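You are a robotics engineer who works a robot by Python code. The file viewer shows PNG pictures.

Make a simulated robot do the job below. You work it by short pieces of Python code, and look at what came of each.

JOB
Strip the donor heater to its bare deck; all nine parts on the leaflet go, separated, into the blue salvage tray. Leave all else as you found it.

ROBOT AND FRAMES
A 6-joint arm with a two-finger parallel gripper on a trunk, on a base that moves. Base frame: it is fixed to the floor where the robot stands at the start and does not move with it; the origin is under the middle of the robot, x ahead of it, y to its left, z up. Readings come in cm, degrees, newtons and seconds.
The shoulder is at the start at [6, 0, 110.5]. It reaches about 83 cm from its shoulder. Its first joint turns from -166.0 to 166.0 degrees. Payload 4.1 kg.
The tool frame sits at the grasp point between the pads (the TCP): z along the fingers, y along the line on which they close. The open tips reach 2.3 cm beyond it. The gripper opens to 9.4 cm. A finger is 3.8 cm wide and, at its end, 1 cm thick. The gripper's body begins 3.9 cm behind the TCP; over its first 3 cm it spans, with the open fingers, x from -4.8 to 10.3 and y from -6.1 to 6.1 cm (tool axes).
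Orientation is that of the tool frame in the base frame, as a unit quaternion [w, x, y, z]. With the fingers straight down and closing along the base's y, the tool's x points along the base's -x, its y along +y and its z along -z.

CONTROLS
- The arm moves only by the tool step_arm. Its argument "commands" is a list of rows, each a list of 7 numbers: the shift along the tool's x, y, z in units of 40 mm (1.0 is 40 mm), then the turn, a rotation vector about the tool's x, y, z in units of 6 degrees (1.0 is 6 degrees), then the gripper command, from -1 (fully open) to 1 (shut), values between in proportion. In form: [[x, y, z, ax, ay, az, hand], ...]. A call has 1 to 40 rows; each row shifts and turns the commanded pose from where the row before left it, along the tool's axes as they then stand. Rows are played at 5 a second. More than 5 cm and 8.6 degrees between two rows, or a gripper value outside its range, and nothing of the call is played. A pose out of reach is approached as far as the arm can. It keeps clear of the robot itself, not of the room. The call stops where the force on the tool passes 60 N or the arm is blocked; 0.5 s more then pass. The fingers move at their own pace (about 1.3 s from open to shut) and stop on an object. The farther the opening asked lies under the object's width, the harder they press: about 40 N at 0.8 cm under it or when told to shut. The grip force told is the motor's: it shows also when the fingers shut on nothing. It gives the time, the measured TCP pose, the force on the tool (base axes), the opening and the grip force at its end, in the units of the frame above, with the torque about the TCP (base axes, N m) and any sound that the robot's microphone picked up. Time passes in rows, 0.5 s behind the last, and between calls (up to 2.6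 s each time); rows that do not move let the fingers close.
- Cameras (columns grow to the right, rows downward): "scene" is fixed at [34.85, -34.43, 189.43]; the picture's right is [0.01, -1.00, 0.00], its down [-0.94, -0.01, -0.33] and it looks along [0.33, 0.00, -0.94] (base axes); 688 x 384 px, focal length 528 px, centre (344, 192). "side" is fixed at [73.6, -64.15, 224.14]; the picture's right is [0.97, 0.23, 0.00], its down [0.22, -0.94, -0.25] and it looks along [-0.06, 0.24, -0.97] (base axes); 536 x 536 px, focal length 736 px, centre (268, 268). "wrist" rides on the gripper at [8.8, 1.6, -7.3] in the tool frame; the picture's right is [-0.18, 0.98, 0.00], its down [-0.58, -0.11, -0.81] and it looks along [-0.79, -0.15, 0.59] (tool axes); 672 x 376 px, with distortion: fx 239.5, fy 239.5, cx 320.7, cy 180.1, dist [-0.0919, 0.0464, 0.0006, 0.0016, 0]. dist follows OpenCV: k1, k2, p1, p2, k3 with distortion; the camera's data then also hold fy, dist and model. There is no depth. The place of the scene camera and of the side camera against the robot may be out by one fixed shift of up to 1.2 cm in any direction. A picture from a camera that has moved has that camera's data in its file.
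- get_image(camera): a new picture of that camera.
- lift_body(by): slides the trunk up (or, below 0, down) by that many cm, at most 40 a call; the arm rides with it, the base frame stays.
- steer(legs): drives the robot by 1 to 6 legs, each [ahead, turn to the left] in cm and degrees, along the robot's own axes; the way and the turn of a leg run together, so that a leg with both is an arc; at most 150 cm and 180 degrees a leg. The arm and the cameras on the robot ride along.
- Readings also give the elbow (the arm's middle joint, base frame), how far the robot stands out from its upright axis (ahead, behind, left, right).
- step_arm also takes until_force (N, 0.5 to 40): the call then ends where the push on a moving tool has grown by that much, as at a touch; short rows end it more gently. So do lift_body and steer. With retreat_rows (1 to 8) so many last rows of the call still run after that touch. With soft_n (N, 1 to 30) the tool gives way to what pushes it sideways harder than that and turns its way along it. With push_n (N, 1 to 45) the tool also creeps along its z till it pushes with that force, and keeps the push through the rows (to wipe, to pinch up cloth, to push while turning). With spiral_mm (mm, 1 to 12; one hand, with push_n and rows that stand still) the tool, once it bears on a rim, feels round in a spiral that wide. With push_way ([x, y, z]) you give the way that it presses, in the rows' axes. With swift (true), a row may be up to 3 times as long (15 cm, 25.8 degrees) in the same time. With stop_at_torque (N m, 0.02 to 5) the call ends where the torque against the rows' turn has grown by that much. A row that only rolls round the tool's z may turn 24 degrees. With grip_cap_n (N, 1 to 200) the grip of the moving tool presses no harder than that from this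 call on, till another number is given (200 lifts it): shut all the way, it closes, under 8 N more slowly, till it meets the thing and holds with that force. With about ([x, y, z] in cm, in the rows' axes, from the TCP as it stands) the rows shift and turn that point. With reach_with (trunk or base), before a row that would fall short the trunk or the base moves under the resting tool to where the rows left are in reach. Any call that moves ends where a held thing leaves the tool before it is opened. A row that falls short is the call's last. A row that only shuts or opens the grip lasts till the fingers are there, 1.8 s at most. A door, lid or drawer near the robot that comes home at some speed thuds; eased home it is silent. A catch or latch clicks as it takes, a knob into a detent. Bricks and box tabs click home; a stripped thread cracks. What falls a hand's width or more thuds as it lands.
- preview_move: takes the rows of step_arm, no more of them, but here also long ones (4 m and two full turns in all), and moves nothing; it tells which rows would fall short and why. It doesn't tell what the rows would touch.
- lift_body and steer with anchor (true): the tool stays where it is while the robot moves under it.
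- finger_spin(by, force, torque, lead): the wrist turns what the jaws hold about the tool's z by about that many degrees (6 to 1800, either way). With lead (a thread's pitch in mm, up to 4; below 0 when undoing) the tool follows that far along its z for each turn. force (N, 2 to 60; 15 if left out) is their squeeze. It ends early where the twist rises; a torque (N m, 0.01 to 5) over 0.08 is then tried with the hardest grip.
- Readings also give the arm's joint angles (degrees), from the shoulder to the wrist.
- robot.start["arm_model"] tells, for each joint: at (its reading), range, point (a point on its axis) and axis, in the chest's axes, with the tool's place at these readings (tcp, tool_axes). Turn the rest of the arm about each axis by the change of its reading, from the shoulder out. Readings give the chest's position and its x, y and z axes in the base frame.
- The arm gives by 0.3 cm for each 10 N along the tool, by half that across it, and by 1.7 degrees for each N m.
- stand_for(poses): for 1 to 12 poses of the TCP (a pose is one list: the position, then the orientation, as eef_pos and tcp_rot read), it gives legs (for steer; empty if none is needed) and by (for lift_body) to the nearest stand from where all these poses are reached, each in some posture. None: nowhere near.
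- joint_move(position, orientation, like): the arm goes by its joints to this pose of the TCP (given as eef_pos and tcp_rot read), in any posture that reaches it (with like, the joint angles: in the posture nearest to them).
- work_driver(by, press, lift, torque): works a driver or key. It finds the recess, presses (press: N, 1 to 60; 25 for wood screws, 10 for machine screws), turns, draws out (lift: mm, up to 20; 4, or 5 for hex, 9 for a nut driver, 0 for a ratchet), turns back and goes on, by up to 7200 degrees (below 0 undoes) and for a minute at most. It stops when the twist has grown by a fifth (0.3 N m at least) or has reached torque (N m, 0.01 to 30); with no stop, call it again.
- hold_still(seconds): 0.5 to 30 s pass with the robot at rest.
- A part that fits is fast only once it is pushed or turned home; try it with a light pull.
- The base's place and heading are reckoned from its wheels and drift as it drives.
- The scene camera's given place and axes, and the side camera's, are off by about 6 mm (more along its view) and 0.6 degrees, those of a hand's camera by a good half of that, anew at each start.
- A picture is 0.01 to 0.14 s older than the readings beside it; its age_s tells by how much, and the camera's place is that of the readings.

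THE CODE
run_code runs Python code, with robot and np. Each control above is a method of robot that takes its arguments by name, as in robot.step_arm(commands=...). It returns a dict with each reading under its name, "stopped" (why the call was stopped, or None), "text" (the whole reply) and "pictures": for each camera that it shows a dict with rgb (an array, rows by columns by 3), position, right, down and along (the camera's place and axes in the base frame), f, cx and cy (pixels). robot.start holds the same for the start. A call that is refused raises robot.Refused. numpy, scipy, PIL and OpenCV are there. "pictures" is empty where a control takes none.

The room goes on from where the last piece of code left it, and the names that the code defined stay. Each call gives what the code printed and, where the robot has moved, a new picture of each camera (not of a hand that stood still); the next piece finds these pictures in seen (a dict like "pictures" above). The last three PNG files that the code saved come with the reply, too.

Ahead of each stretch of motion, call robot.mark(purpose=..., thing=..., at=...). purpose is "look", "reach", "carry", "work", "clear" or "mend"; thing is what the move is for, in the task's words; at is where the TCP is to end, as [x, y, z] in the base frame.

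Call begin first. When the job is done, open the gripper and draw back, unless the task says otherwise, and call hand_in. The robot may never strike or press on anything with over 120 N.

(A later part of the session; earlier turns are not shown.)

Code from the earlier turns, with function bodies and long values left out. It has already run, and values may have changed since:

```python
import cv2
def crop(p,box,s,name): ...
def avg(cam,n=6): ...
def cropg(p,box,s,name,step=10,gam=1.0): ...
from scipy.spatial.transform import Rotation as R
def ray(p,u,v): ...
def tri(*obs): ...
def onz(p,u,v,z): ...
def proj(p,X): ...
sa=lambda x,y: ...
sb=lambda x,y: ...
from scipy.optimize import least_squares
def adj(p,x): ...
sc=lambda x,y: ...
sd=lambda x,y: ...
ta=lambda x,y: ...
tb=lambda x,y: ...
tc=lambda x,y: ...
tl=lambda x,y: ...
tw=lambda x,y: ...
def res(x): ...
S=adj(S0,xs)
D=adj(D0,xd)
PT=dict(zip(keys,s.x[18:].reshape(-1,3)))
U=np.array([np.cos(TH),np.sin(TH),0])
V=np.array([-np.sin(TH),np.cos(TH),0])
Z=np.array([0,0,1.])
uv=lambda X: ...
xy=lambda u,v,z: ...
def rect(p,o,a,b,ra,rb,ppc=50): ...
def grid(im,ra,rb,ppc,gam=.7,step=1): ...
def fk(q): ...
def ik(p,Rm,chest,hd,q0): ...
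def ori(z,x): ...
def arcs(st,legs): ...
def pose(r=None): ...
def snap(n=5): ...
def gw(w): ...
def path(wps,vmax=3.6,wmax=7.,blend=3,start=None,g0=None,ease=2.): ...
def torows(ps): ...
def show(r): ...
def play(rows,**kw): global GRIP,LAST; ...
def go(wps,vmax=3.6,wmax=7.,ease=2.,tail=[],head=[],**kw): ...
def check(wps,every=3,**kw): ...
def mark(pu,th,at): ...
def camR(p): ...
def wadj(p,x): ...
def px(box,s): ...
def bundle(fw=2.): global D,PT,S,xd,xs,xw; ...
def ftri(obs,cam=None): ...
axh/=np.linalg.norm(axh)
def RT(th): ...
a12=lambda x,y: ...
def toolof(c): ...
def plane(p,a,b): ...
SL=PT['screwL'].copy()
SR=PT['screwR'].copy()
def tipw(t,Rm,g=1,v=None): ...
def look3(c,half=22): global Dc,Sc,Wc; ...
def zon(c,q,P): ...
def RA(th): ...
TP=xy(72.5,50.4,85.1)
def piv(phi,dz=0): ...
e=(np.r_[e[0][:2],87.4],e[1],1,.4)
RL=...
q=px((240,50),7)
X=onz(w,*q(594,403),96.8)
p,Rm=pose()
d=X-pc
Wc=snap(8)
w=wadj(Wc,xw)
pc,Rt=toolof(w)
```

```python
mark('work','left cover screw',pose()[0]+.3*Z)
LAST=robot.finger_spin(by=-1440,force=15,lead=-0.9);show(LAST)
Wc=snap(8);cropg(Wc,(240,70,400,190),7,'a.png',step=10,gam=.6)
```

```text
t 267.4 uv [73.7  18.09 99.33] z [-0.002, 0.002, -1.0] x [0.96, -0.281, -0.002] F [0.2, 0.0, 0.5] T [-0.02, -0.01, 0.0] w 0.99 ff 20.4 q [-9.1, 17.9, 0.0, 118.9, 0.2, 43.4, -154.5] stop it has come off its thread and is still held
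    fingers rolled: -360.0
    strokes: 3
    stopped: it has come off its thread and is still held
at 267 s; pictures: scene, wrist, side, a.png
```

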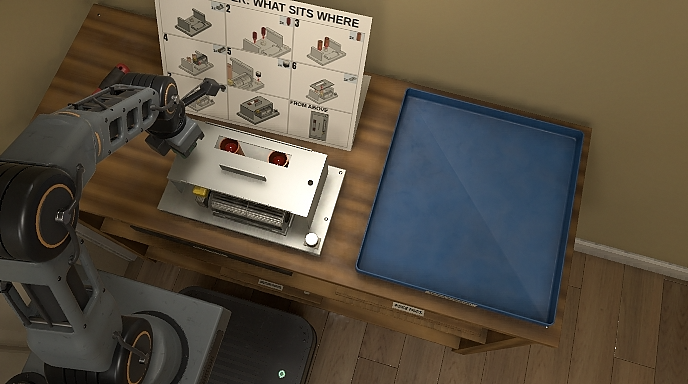

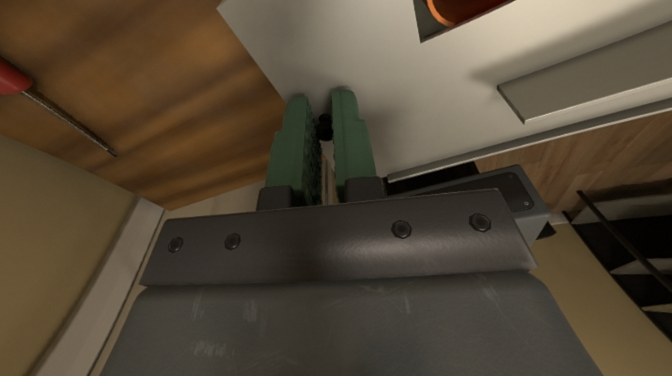

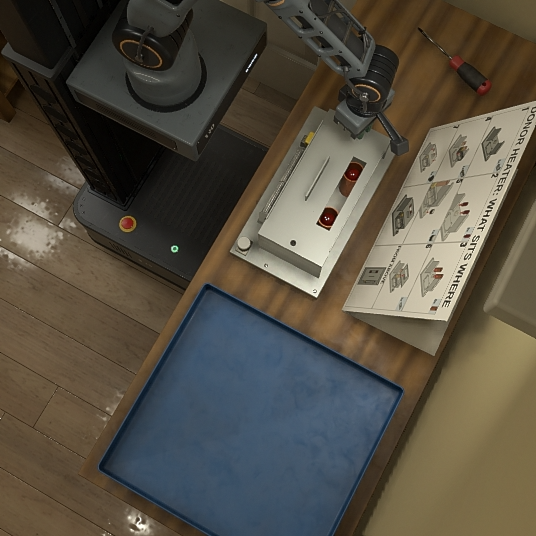

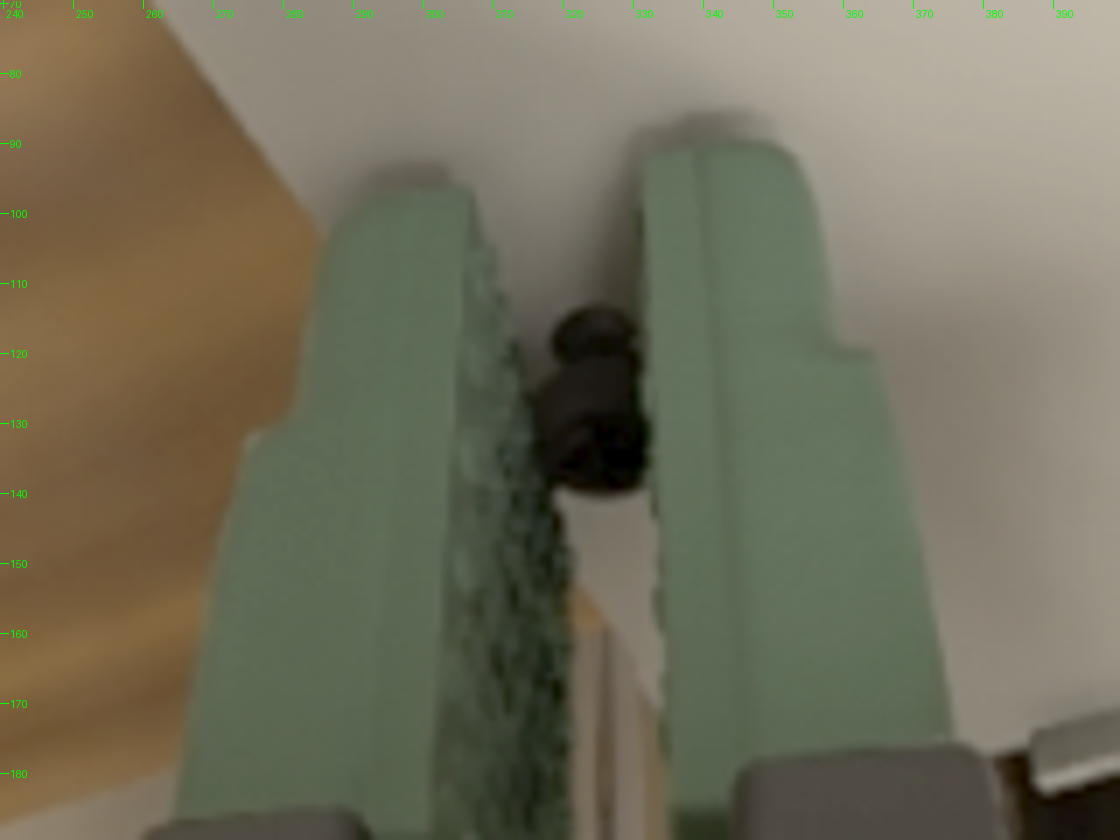

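```python
GRIP=1.
def RZ(az):a=np.radians(az);return ori(-Z,U*np.cos(a)+V*np.sin(a))
p,Rm=pose();T1=xy(66.8,-25,87.9)
mark('carry','left cover screw',T1)
wps=[(p+3.5*Z,Rm,1,1.2),(xy(72,8,104),RZ(-55),1),(xy(68.5,-12,103),RZ(-125),1),(T1+10*Z+2*V,RZ(-170),1),(T1+1*Z,RZ(-190),1,2.5)]
go(wps,grip_cap_n=20,wmax=8)
Wc=snap(8);cropg(Wc,(240,70,400,190),7,'a.png',step=10,gam=.6)
if not LAST['stopped']:
    p,Rm=pose();go([(p-1.7*Z,Rm,1)],vmax=.2,ease=.1,until_force=2.5)
```

```text
t 273.4 uv [ 67.03 -25.01  88.82] z [-0.004, 0.002, -1.0] x [-0.985, 0.17, 0.004] F [0.4, -0.3, 0.2] T [-0.03, 0.0, 0.0] w 0.99 ff 20.9 q [49.8, 43.9, 0.0, 97.0, -0.3, 39.2, -39.3] stop None
    joints allow a turn about the tool's z of: [210.0, -130.0]
t 275.1 uv [ 66.86 -24.85  88.14] z [-0.004, -0.0, -1.0] x [-0.986, 0.168, 0.004] F [0.3, 0.0, 1.1] T [-0.01, -0.02, 0.0] w 0.99 ff 21.0 q [49.8, 44.9, 0.0, 97.2, -0.3, 38.1, -39.4] stop stopped in row 6: the force on the tool changed by as much as was asked; the commanded pose now lies on the row's line, as far along as the tool got
    joints allow a turn about the tool's z of: [210.0, -130.0]
    stopped in row 6: the force on the tool changed by as much as was asked; the commanded pose now lies on the row's line, as far along as the tool got
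at 275 s; pictures: scene, wrist, side, a.png
```

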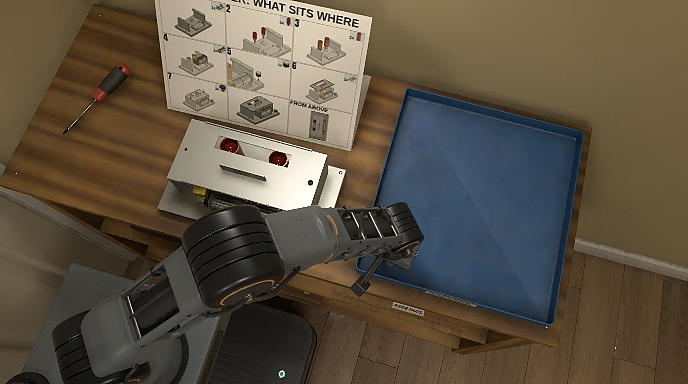

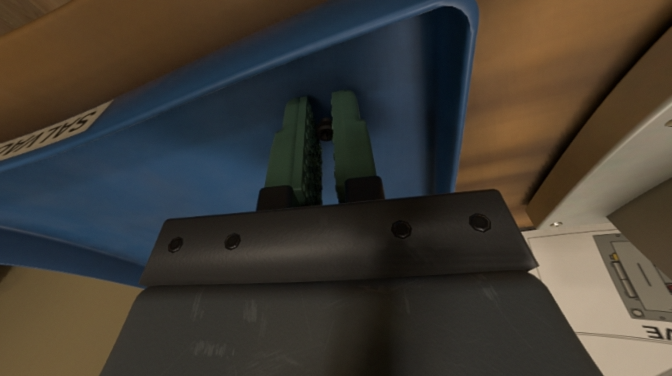

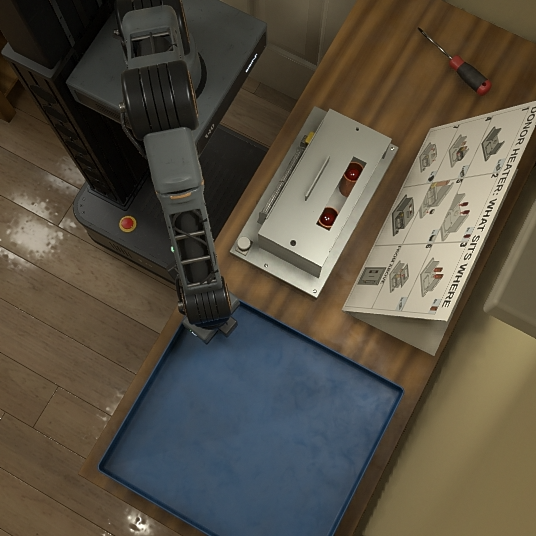

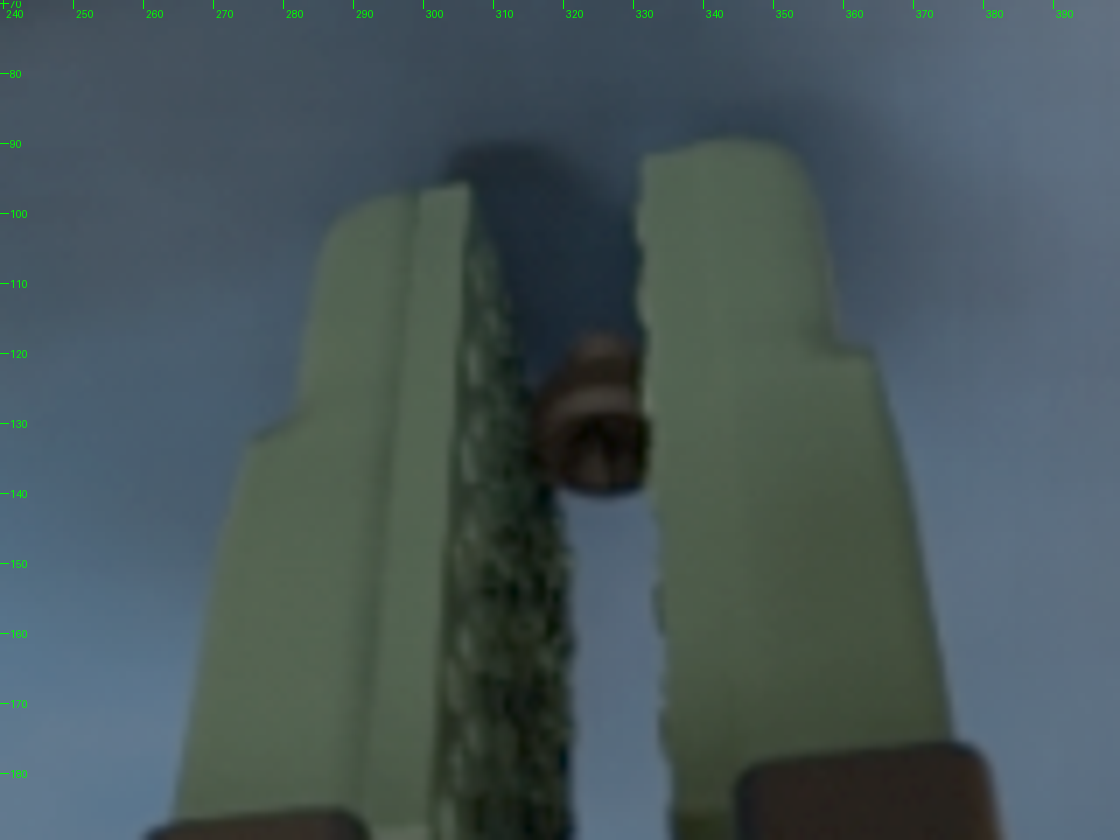

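```python
p,Rm=pose();mark('clear','left cover screw',p+5*Z)
play([[0,0,0,0,0,0,gw(3)]])
mark('reach','right cover screw',np.r_[SR[:2],98.8])
RR=RZ(160)
go([(p+5*Z,Rm,None,2.5),(xy(69,-21,100),RZ(166),None),(np.r_[SR[:2],103.5]-3*V,RR,None),(np.r_[SR[:2],100.8],RR,None,1.5)],grip_cap_n=200)
Wc=snap(8);cropg(Wc,(240,50,400,170),7,'a.png',step=10,gam=.8)
def blob(c,q,r=16,thr=.5):
    x,y=np.round(q).astype(int);a=c['rgb'][y-r:y+r+1,x-r:x+r+1].astype(float).mean(2)
    t=a.min()+thr*(np.percentile(a,85)-a.min());n,l=cv2.connectedComponents((a<t).astype(np.uint8));k=l[np.unravel_index(a.argmin(),a.shape)]
    from scipy.ndimage import binary_fill_holes
    ys,xs_=np.nonzero(binary_fill_holes(l==k));return (xs_.mean()+x-r,ys.mean()+y-r),len(ys)
w=wadj(Wc,xw);pc,Rt=toolof(w);q,n=blob(w,proj(w,np.r_[SR[:2],96.77]));X=onz(w,*q,96.77);print(q,n,uv(X),uv(pc))
```

```text
t 276.1 uv [ 66.86 -24.86  88.13] z [-0.002, -0.0, -1.0] x [-0.986, 0.168, 0.002] F [-0.5, 0.0, 0.4] T [0.01, 0.03, -0.02] w 2.97 ff 0.0 q [49.8, 44.9, 0.0, 97.2, -0.3, 38.1, -39.4] stop None
    mean force: [0.16, 0.14, 0.53]
    joints allow a turn about the tool's z of: [210.0, -130.0]
t 279.2 uv [ 73.69  -7.15 100.62] z [0.0, 0.0, -1.0] x [-0.94, 0.34, 0.0] F [-0.1, -0.5, 0.0] T [0.01, -0.03, -0.01] w 2.97 ff 0.1 q [26.7, 21.8, 0.0, 109.9, -0.1, 48.2, -6.3] stop None
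    joints allow a turn about the tool's z of: [170.0, -160.0]
(np.float64(324.16353887399464), np.float64(104.54423592493298)) 373 [73.54 -7.12 96.77] [ 73.59  -7.08 100.64]
at 279 s; pictures: scene, wrist, side, a.png
```

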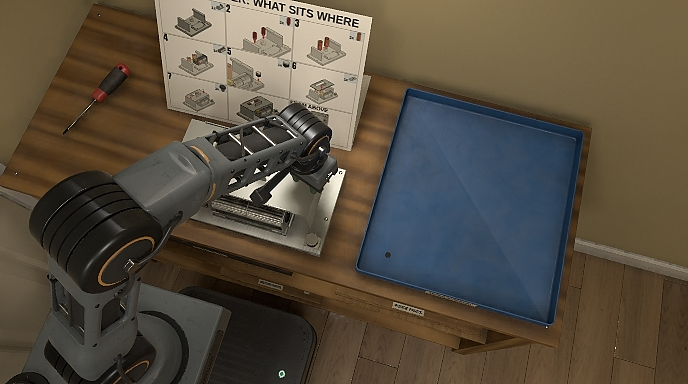

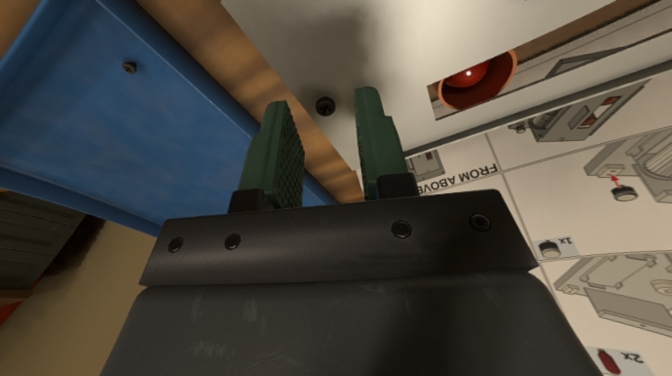

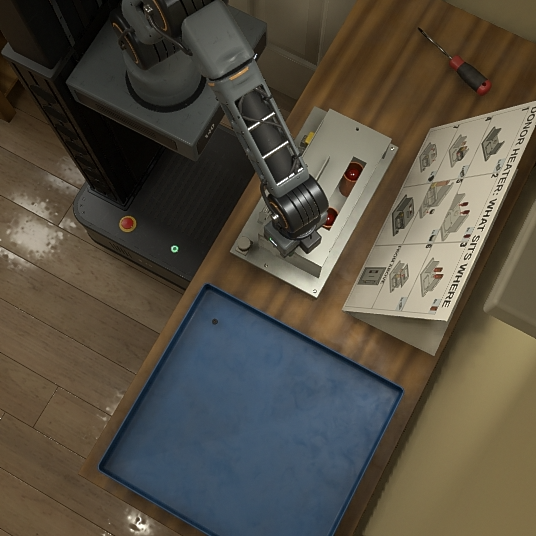

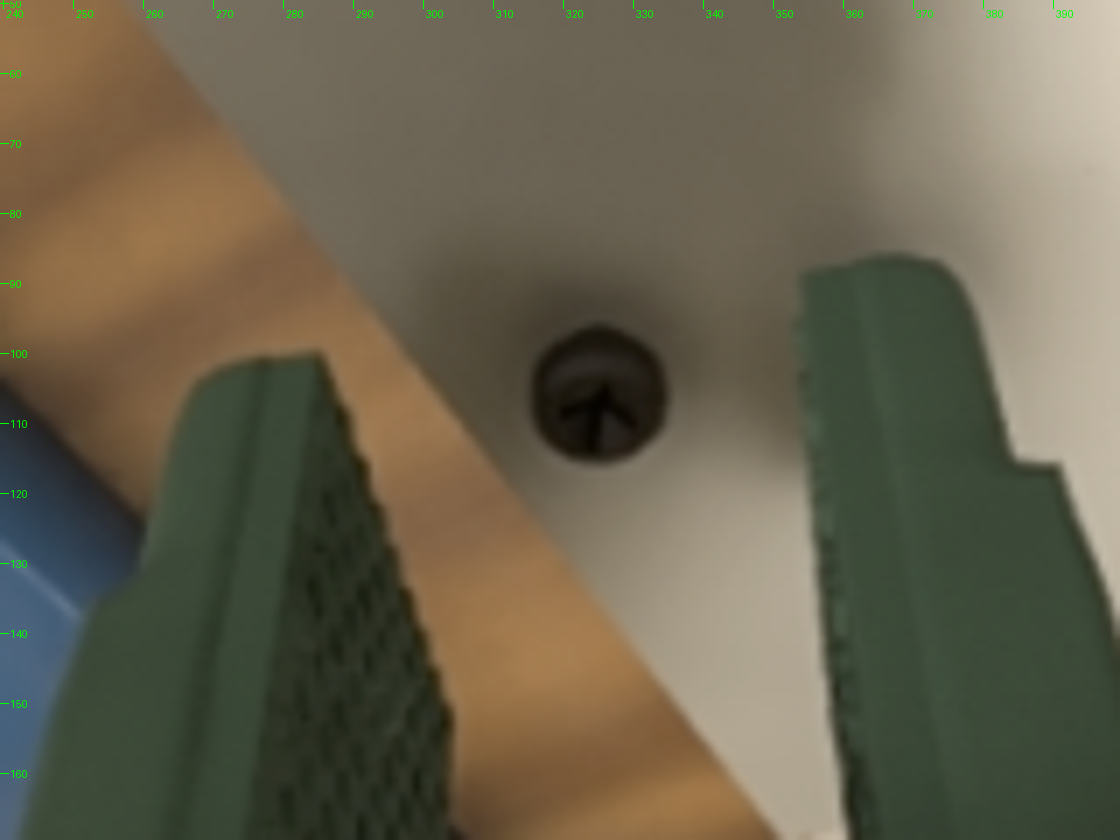

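```python
X=onz(w,*px((240,50),7)(599,396),96.77);print(uv(X),Rt.T@(X-pc))
p,Rm=pose();d=X-pc;d[2]=98.82-pc[2]
go([(p+d,Rm,gw(2.2))],vmax=.5,ease=1,until_force=4)
if LAST['stopped']: play([[0,0,-.02,0,0,0,GRIP]])
mark('work','right cover screw',pose()[0]+.3*Z)
LAST=robot.finger_spin(by=-1440,force=15,lead=-0.9);show(LAST)
Wc=snap(8);cropg(Wc,(240,70,400,190),7,'a.png',step=10,gam=.6)
```

```text
[73.65 -7.13 96.77] [-0.07 -0.03  3.87]
t 280.5 uv [73.75 -7.28 98.81] z [-0.004, 0.0, -1.0] x [-0.938, 0.346, 0.004] F [0.0, -0.1, -0.3] T [0.0, 0.0, -0.03] w 2.34 ff 0.0 q [26.8, 24.0, 0.0, 110.4, 0.0, 45.7, -6.1] stop None
    joints allow a turn about the tool's z of: [180.0, -160.0]
t 293.6 uv [73.76 -7.16 99.4 ] z [0.0, 0.0, -1.0] x [0.512, -0.859, 0.0] F [0.3, -0.4, 0.4] T [0.0, -0.02, 0.02] w 0.95 ff 21.7 q [26.8, 23.3, 0.0, 110.3, 0.0, 46.5, -147.0] stop it has come off its thread and is still held
    fingers rolled: -320.0
    strokes: 3
    stopped: it has come off its thread and is still held
at 294 s; pictures: scene, wrist, side, a.png
```

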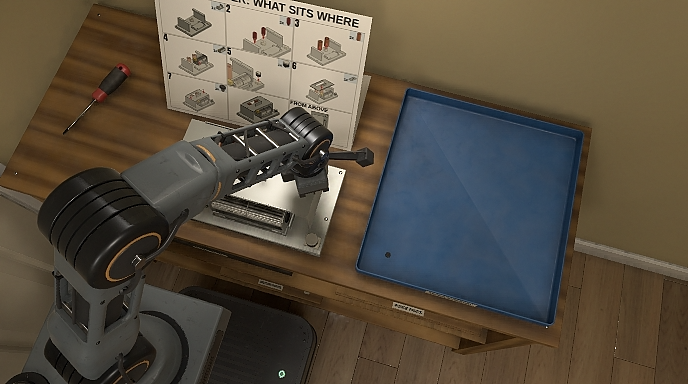

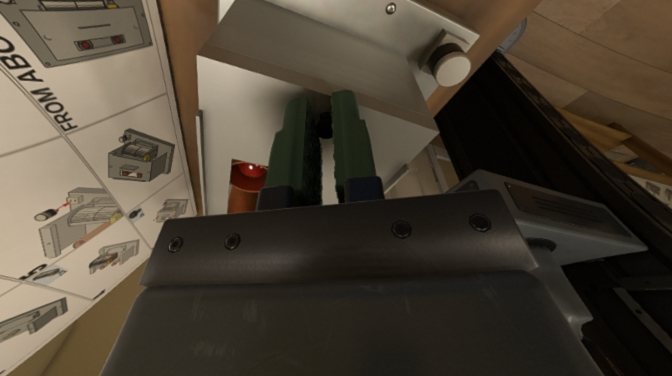

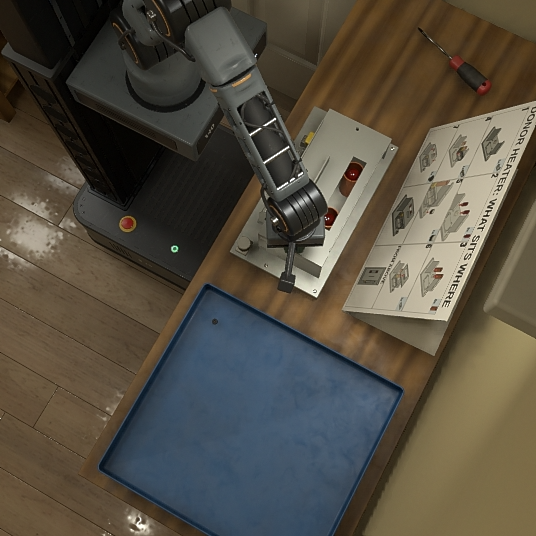

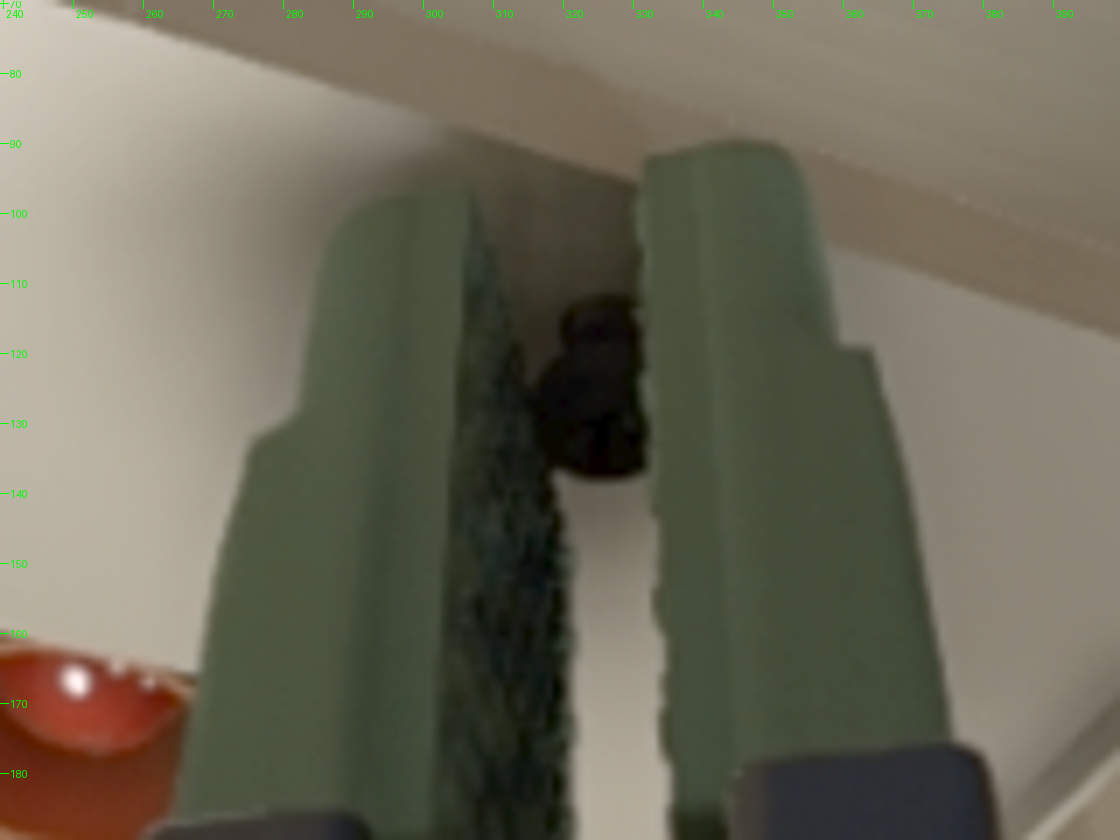

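```python
GRIP=1.
p,Rm=pose();T2=xy(66.3,-29.3,88.1)
mark('carry','right cover screw',T2)
go([(p+2.5*Z,Rm,1,1.2),(xy(70,-19,101),RZ(-100),1),(T2+6*Z+1*V,RZ(-115),1),(T2+.8*Z,RZ(-115),1,2.5)],grip_cap_n=20,wmax=8)
if not LAST['stopped']:
    p,Rm=pose();go([(p-1.5*Z,Rm,1)],vmax=.2,ease=.1,until_force=2.5)
    mark('clear','right cover screw',pose()[0]+5*Z)
    play([[0,0,0,0,0,0,gw(2.6)]])
Wc=snap()
Sc=dict(S,rgb=avg('scene',8)['rgb']);Dc=dict(D,rgb=avg('side',8)['rgb'])
print('fin',uv(onz(S,*sa(695,402)[1:],98.83)),uv(onz(D,*sb(427,507)[1:],98.83)),uv(PT['finL']))
def qt(Rm):x,y,z,w=R.from_matrix(Rm).as_quat();return [w,x,y,z]
for ps in([(86,-26,88.2),(74,-38.5,89)],[(80,-46,88.2),(77,10.6,94),(88,-28,89)]):
    print(robot.stand_for(poses=[[float(a) for a in list(xy(*q))+qt(RZ(180))] for q in ps])['text'])
```

```text
t 297.1 uv [ 66.17 -29.25  88.9 ] z [0.0, 0.0, -1.0] x [-0.422, -0.907, -0.0] F [-0.3, 0.6, 0.2] T [-0.02, 0.0, -0.01] w 0.95 ff 22.3 q [53.7, 47.7, 0.0, 89.5, -0.1, 42.9, -118.2] stop None
    joints allow a turn about the tool's z of: [290.0, -50.0]
t 298.8 uv [ 66.09 -29.26  88.18] z [-0.003, 0.0, -1.0] x [-0.422, -0.907, 0.001] F [-0.5, -0.4, 0.4] T [0.03, 0.0, 0.03] w 0.95 ff 21.9 q [53.6, 48.5, 0.0, 89.3, -0.1, 42.2, -118.1] stop stopped in row 6: the force on the tool changed by as much as was asked; the commanded pose now lies on the row's line, as far along as the tool got
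    joints allow a turn about the tool's z of: [290.0, -50.0]
    stopped in row 6: the force on the tool changed by as much as was asked; the commanded pose now lies on the row's line, as far along as the tool got
t 299.6 uv [ 66.09 -29.26  88.17] z [-0.003, 0.0, -1.0] x [-0.422, -0.907, 0.001] F [-0.3, -0.3, -0.3] T [0.0, 0.04, -0.02] w 2.57 ff 0.0 q [53.6, 48.5, 0.0, 89.3, -0.1, 42.2, -118.1] stop None
    mean force: [0.2, 0.25, 0.05]
    joints allow a turn about the tool's z of: [290.0, -50.0]
fin [71.81  0.83 98.83] [71.75  1.03 98.83] [71.86 10.06 98.83]
legs: [[0.0, -90.0], [22.5, 0.0], [0.0, 90.0]]
by: 0.0
legs: [[0.0, -90.0], [30.0, 0.0], [0.0, 90.0]]
by: 0.0
at 300 s; pictures: scene, wrist, side
```

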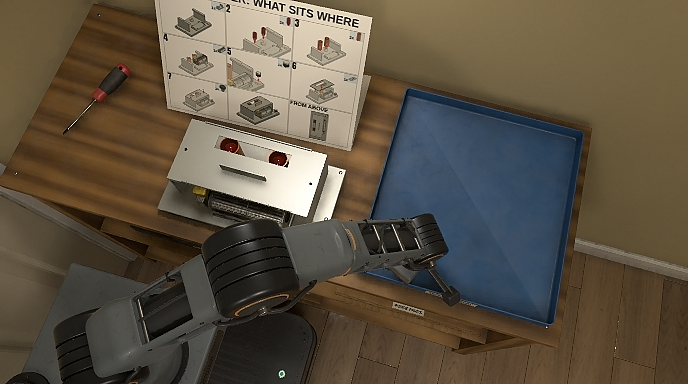

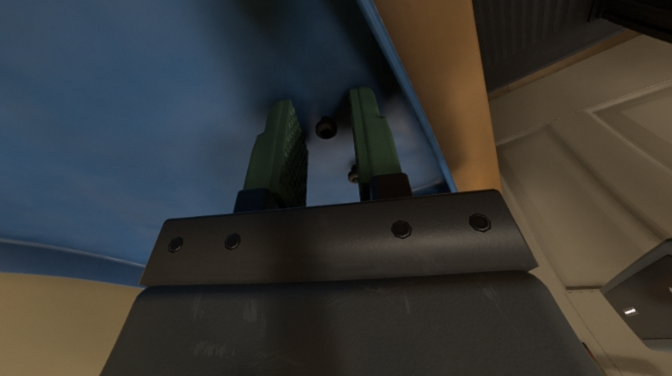

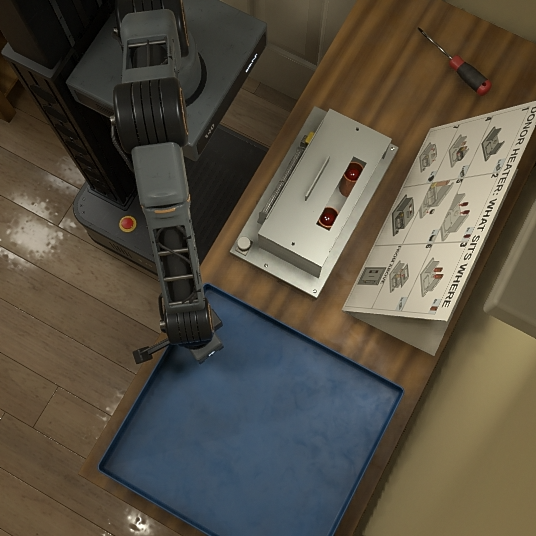

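```python
FIN=xy(71.83,5.5,99.0)
p,Rm=pose()
mark('reach','cover',FIN)
go([(p+5*Z,Rm,None,2.5),(xy(67,-20,102),RZ(-108),None),(xy(68,-5,106),RZ(-100),None),(xy(71.5,24.5,106),RZ(-90),None)],vmax=4.2,grip_cap_n=200)
if not LAST['stopped']:
    LAST=robot.steer(legs=[[-14,0],[0,-75],[12,0],[14.7,74.7]]);show(LAST);print(LAST['robot x, y, heading'],uv(LAST['chest position']))
W20=snap(8);cropg(W20,(60,0,520,220),3,'a.png',step=20,gam=.8)
```

```text
t 303.5 uv [ 71.68  24.64 106.06] z [0.001, -0.006, -1.0] x [-0.003, -1.0, 0.006] F [-0.7, -0.2, -0.5] T [-0.01, 0.0, 0.01] w 2.57 ff 0.1 q [-19.2, 10.0, 0.0, 115.8, -0.4, 54.3, -69.9] stop None
    joints allow a turn about the tool's z of: [240.0, -100.0]
t 312.1 uv [ 72.27   4.77 106.08] z [-0.001, -0.004, -1.0] x [0.012, -1.0, 0.004] F [0.0, -0.7, 0.2] T [-0.05, 0.02, 0.0] w 2.57 ff 0.0 q [-19.2, 10.1, 0.0, 115.9, -0.3, 54.1, -70.0] stop None
[26.86, -16.55, -14.0] [ 30.25  -8.72 110.37]
at 312 s; pictures: scene, wrist, side, a.png
```

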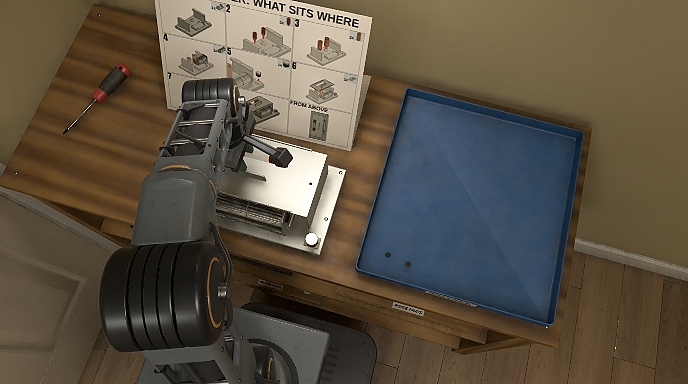

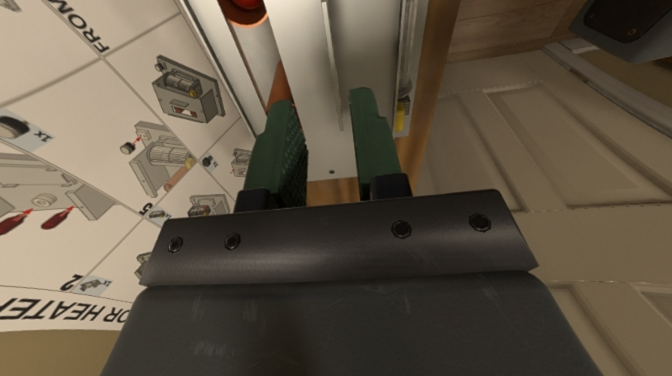

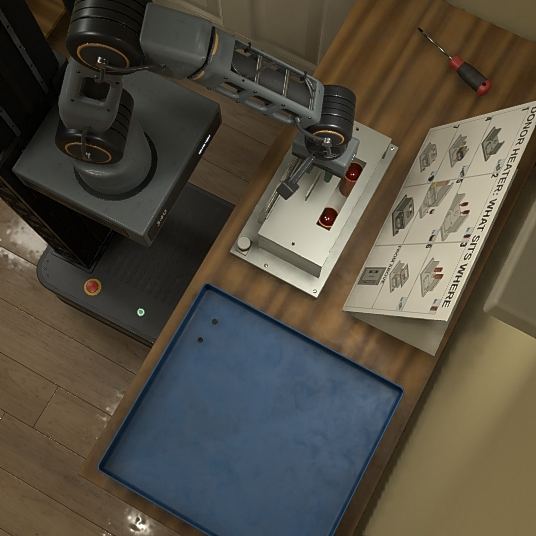

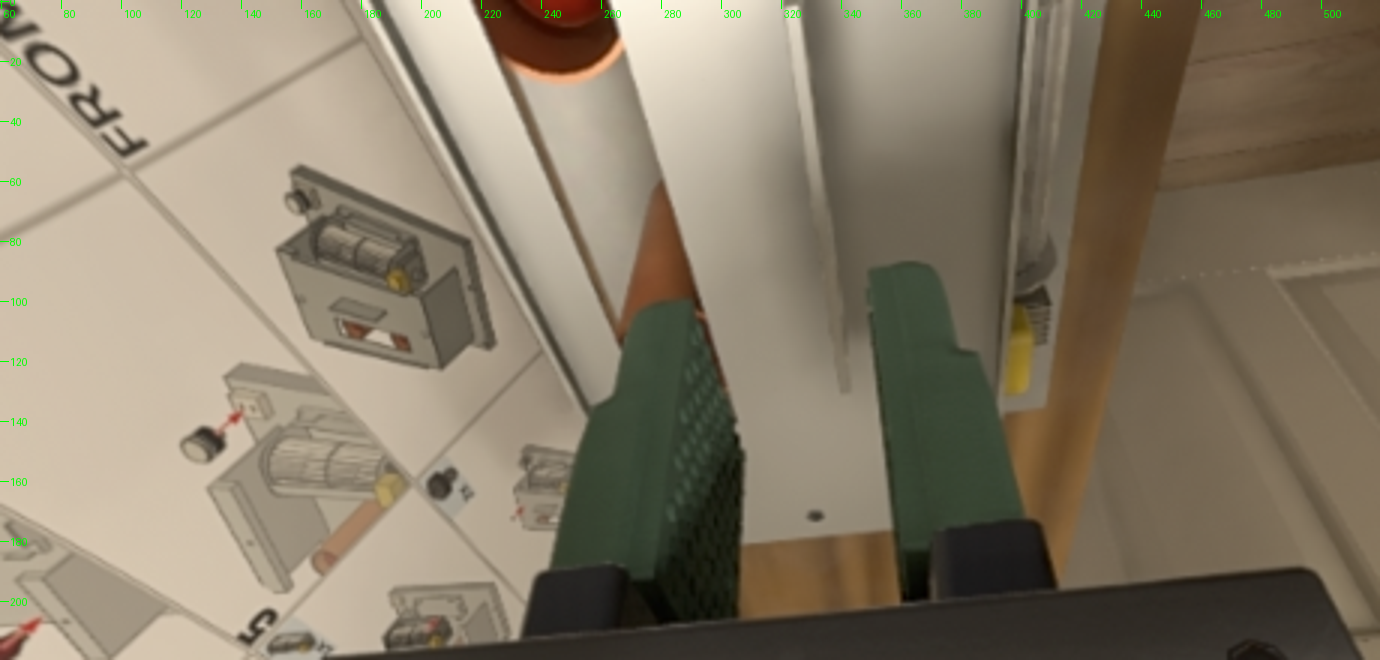

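```python
w=wadj(W20,xw);q=px((60,0),3)
M={'hole':uv(onz(w,*q(815,516),96.33)),'finL':uv(onz(w,*q(845,392),98.83)),'fin0':uv(onz(w,*q(793,2),98.83)),'deckFL':uv(onz(w,*q(1046,407),87.22)),'winF':uv(onz(w,*q(614,2),96.32)),'winF2':uv(onz(w,*q(698,295),96.32)),'edge':uv(onz(w,*q(820,538),96.32))}
for k in M:print(k,M[k])
tg={'hole':(73.72,18.22),'finL':(71.85,10.05),'fin0':(71.82,None),'deckFL':(62.88,22.96),'winF':(75.54,None),'winF2':(75.55,None),'edge':(None,19.54)}
def f(x):
    r=[];c,s_=np.cos(x[2]),np.sin(x[2])
    for k in M:
        d=M[k][:2]-[72,6];o=np.array([c*d[0]-s_*d[1],s_*d[0]+c*d[1]])+[72,6]+x[:2]
        r+=[(o[i]-tg[k][i])*(1 if i==0 else .5) for i in(0,1) if tg[k][i] is not None]
    return r
r=least_squares(f,[0,0,0]);print(r.x[:2],np.degrees(r.x[2]),r.fun)
```

```text
hole [73.69 17.87 96.33]
finL [71.82  9.69 98.83]
fin0 [71.74  0.75 98.83]
deckFL [62.67 22.69 87.22]
winF [75.35  0.8  96.32]
winF2 [75.48  7.76 96.32]
edge [73.69 19.29 96.32]
[0.1  0.31] -0.024937822987628658 [ 0.07 -0.02  0.07 -0.03  0.01 -0.1   0.02 -0.09  0.03  0.03]
at 312 s; pictures: none, as the robot has not moved
```

```python
DR=xy(-.1,-.3,0)
S=dict(S,position=S['position']+DR);D=dict(D,position=D['position']+DR);PT={k:v+DR for k,v in PT.items()}
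FIN=xy(71.78,5.25,99.0)
mark('reach','cover',FIN)
go([(FIN+3.5*Z,RZ(-90),gw(2.6)),(FIN,RZ(-90),gw(2.2),1.3)],vmax=2)
play([[0,0,0,0,0,0,1.]])
TC=xy(91.3,-37,88.3)
mark('carry','cover',TC)
p,Rm=pose();CG=p.copy()
go([(p+2*Z,Rm,1)],vmax=.5,ease=.5,until_force=15,tail=[1.,1.])
Wc=snap()
```

```text
t 313.9 uv [71.65  5.36 98.99] z [0.005, -0.004, -1.0] x [0.002, -1.0, 0.004] F [0.6, 0.5, 0.2] T [0.01, 0.0, -0.01] w 2.27 ff 0.0 q [-20.1, 17.4, 0.0, 120.5, -0.4, 41.9, -68.4] stop None
    joints allow a turn about the tool's z of: [240.0, -100.0]
t 314.9 uv [71.63  5.36 98.99] z [0.002, 0.006, -1.0] x [0.004, -1.0, -0.006] F [0.3, 0.4, 0.2] T [0.06, 0.01, -0.07] w 0.27 ff 40.0 q [-19.9, 17.4, 0.0, 120.5, 0.4, 41.9, -69.2] stop None
    mean force: [0.15, -0.02, -0.25]
    joints allow a turn about the tool's z of: [240.0, -100.0]
t 316.5 uv [ 71.88   5.21 100.86] z [0.002, 0.006, -1.0] x [0.004, -1.0, -0.006] F [0.3, 0.1, -2.5] T [0.02, 0.02, 0.0] w 0.27 ff 40.4 q [-19.8, 14.9, 0.0, 119.8, 0.3, 45.1, -69.3] stop None
    mean force: [0.19, -0.21, -2.42]
    joints allow a turn about the tool's z of: [240.0, -100.0]
at 317 s; pictures: scene, wrist, side
```

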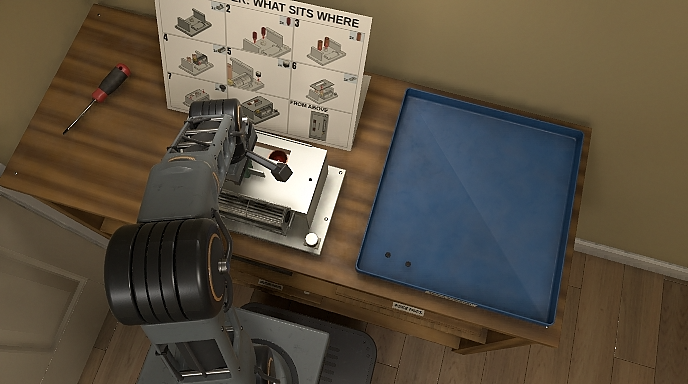

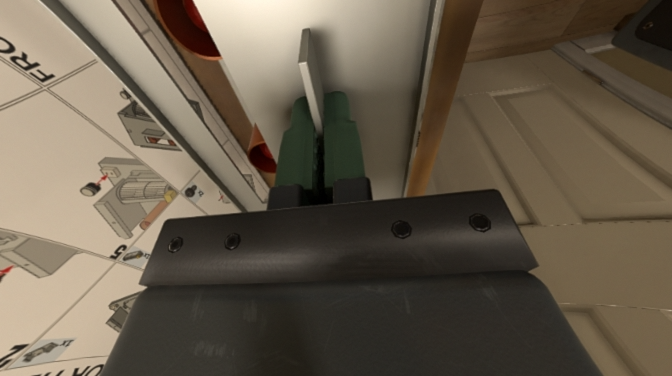

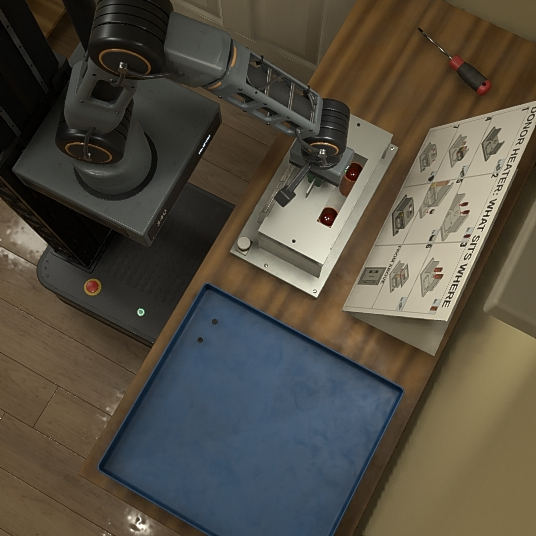

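```python
p,Rm=pose()
wps=[(xy(72,4,104),Rm,1,2.),(xy(79,-28,104),Rm,1),(TC+6.5*Z,Rm,1),(TC+1.8*Z,Rm,1,2.)]
check(wps,every=6)
go(wps)
if not LAST['stopped']:
    p,Rm=pose();go([(p-2.8*Z,Rm,1)],vmax=.25,ease=.1,until_force=4)
Sc=dict(S,rgb=avg('scene',8)['rgb']);Dc=dict(D,rgb=avg('side',8)['rgb'])
cropg(Sc,(150,110,360,265),6,'a.png');cropg(Dc,(220,95,410,305),5,'b.png')
```

```text
0 [ 71.88   5.21 100.86] [-20.  15.   0. 119.   0.  45. -70.] 0.0
6 [ 74.34  -6.7  104.  ] [ -1.  11.   0. 118.   0.  51. -88.] 0.0
12 [ 78.97 -26.69 103.77] [  25.   25.    0.   99.    0.   56. -114.] 0.0
18 [ 91.12 -36.87  93.83] [  29.   63.    0.   51.    0.   67. -118.] 0.0
21 [ 91.3 -37.   90.1] [  29.   67.    0.   49.    0.   64. -118.] 0.0
t 321.1 uv [ 91.08 -36.93  90.51] z [0.002, -0.001, -1.0] x [-0.0, -1.0, 0.001] F [0.1, 0.1, -2.6] T [0.03, 0.05, -0.01] w 0.27 ff 40.0 q [28.7, 65.7, 0.0, 50.9, 0.0, 63.2, -117.3] stop None
    joints allow a turn about the tool's z of: [290.0, -50.0]
t 324.1 uv [ 91.   -36.89  88.1 ] z [0.001, 0.004, -1.0] x [0.001, -1.0, -0.004] F [0.3, -0.2, -2.0] T [0.16, 0.0, -0.01] w 0.27 ff 40.2 q [28.8, 68.2, 0.0, 50.1, 0.3, 61.7, -117.5] stop stopped in row 12: the force on the tool changed by as much as was asked; the commanded pose now lies on the row's line, as far along as the tool got
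    joints allow a turn about the tool's z of: [290.0, -50.0]
    stopped in row 12: the force on the tool changed by as much as was asked; the commanded pose now lies on the row's line, as far along as the tool got
at 324 s; pictures: scene, wrist, side, a.png, b.png
```

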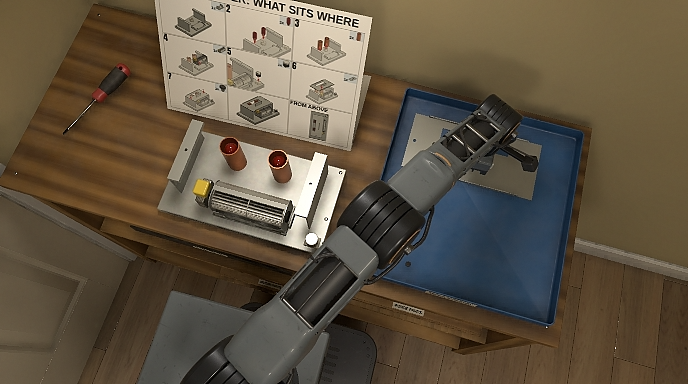

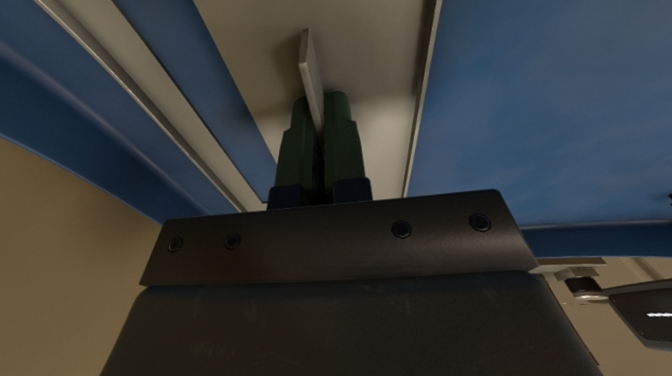

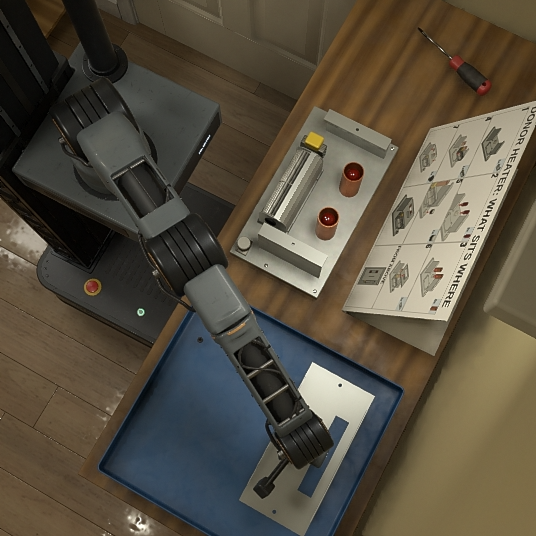

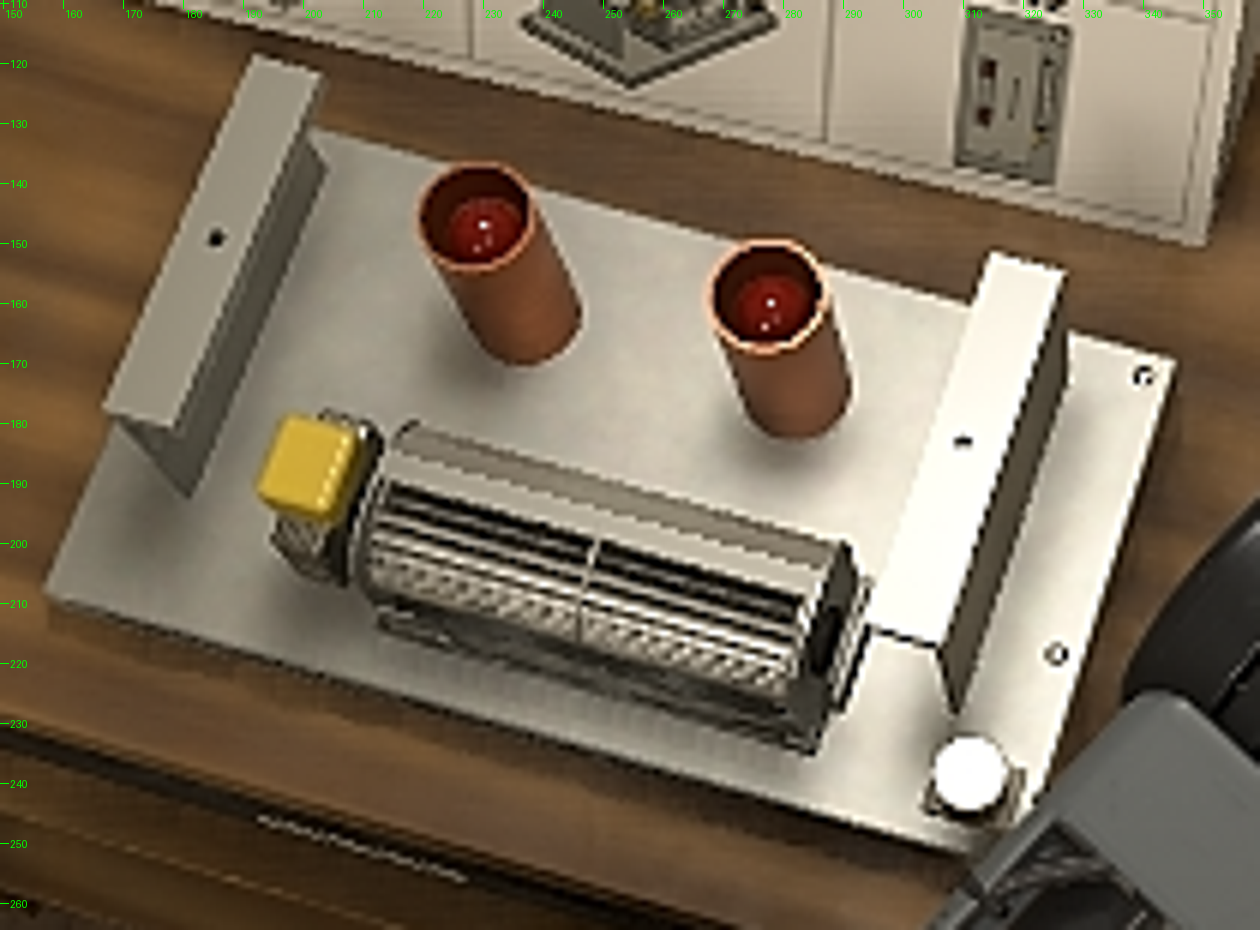

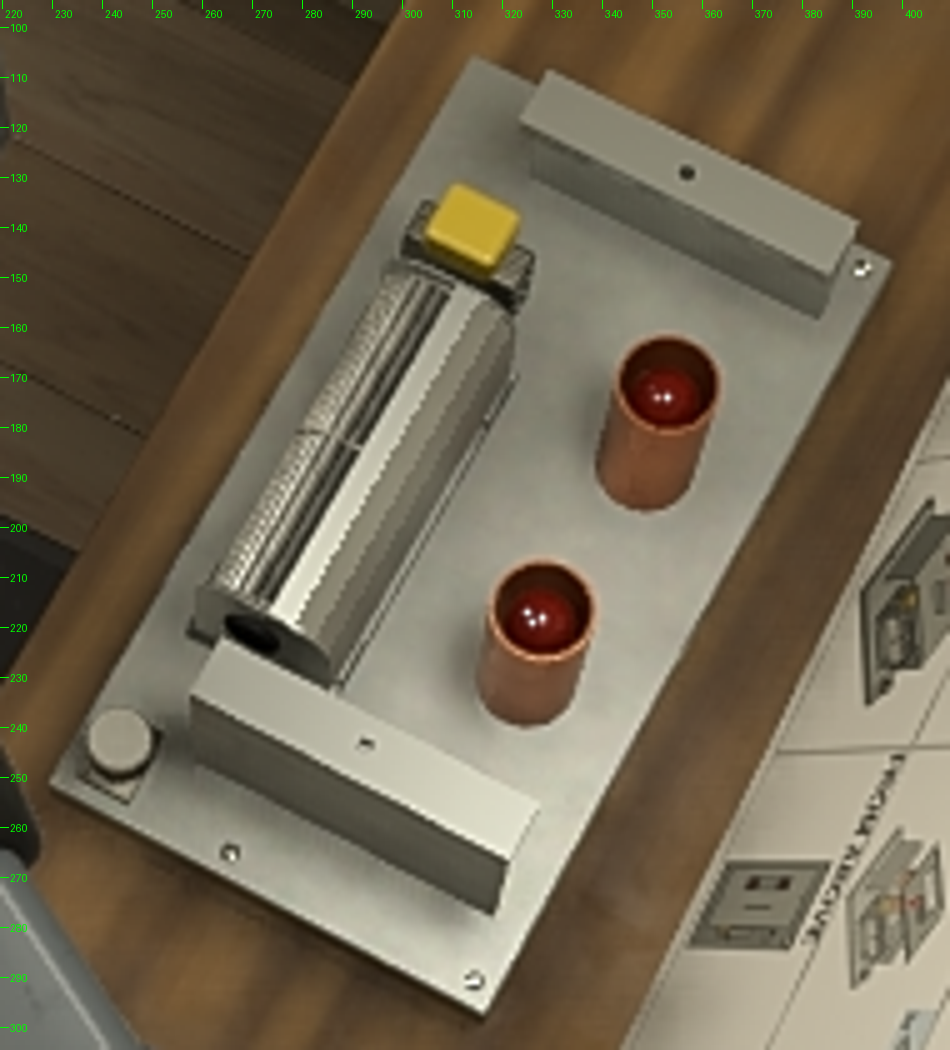

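```python
fs=px((150,110),6);fd=px((220,95),5)
for n,a,b in[('yellow',(305,458),(474,223)),('ring',(598,541),(361,449)),('backR',(843,542),(300,640)),('seatFR',(815,755),(186,633)),('flRin',(869,626),(220,640)),('flRout',(940,645),(190,695)),('flLin',(173,424),(520,117)),('slL',(477,216),(667,384)),('slR',(769,297),(542,611)),('knob',(969,773),(119,740))]:
    X,e=tri((S,*fs(*a)),(D,*fd(*b)));print(n,uv(X),e);PT['n'+n]=X
print('block',[uv(onz(D,*fd(*q),88.1)) for q in[(76,771),(129,799),(165,737)]])
print('sleeve feet',uv(onz(S,*fs(526,315),87.22)),uv(onz(S,*fs(796,385),87.22)))
print('chest',uv(onz(D,150,238,94)),uv(onz(D,220,105,94)))
def RTL(az,al):
    a=np.radians(az);h=U*np.cos(a)+V*np.sin(a);t=np.radians(al)   # al>0: the camera side dips
    return ori(-Z*np.cos(t)-h*np.sin(t),h)
KN=PT['knob'].copy();RK=RTL(-115,22);hk=U*np.cos(np.radians(65))+V*np.sin(np.radians(65))
GK=np.r_[(KN-.85*hk)[:2],91.1]
p,Rm=pose()
wps=[(p+6*Z,Rm,gw(3.2),2.5),(xy(72,-24,100),RTL(-108,12),gw(3.4)),(GK-5*RK[:,2]-1*hk,RK,gw(3.4)),(GK,RK,gw(3.4))]
check(wps);print(robot.preview_move(commands=torows(path(wps)))['text'])
```

```text
yellow [67.51 12.66 95.55] [0.01 0.01]
ring [67.83  3.17 94.22] [0. 0.]
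backR [69.57 -4.72 95.49] [0.12 0.12]
seatFR [64.44 -4.46 87.77] [0.03 0.03]
flRin [67.08 -6.34 95.97] [0.02 0.02]
flRout [67.12 -8.64 95.9 ] [0.04 0.04]
flLin [67.19 16.79 96.5 ] [0.06 0.06]
slL [76.79 10.21 95.86] [0. 0.]
slR [76.78  0.24 95.72] [0.01 0.01]
knob [64.71 -9.97 90.27] [0.05 0.05]
block [array([ 63.48, -11.35,  88.1 ]), array([ 65.79, -11.36,  88.1 ]), array([65.81, -8.55, 88.1 ])]
sleeve feet [76.81 10.31 87.22] [76.94  0.39 87.22]
chest [ 49.96 -18.31  94.  ] [48.1  10.96 94.  ]
0 [ 91.   -36.89  88.1 ] [  29.   68.    0.   50.    0.   62. -118.] 0.0
3 [ 90.79 -36.75  92.78] [  29.   63.    0.   52.    0.   65. -117.] 0.0
6 [ 83.97 -32.12  96.28] [  29.   43.    0.   82.    5.   56. -114.] 0.0
9 [ 75.56 -26.42  98.89] [  30.   26.    0.  108.   13.   49. -112.] 0.0
12 [ 68.32 -19.57  98.23] [  29.   14.    0.  129.   25.   42. -116.] 0.0
15 [ 63.75 -12.42  93.92] [  23.   13.    0.  145.   48.   30. -130.] 0.0
17 [ 64.35 -10.72  91.1 ] [  19.   19.    0.  145.   59.   26. -139.] 0.0
every row is in reach
at 324 s; pictures: scene, wrist, side
```

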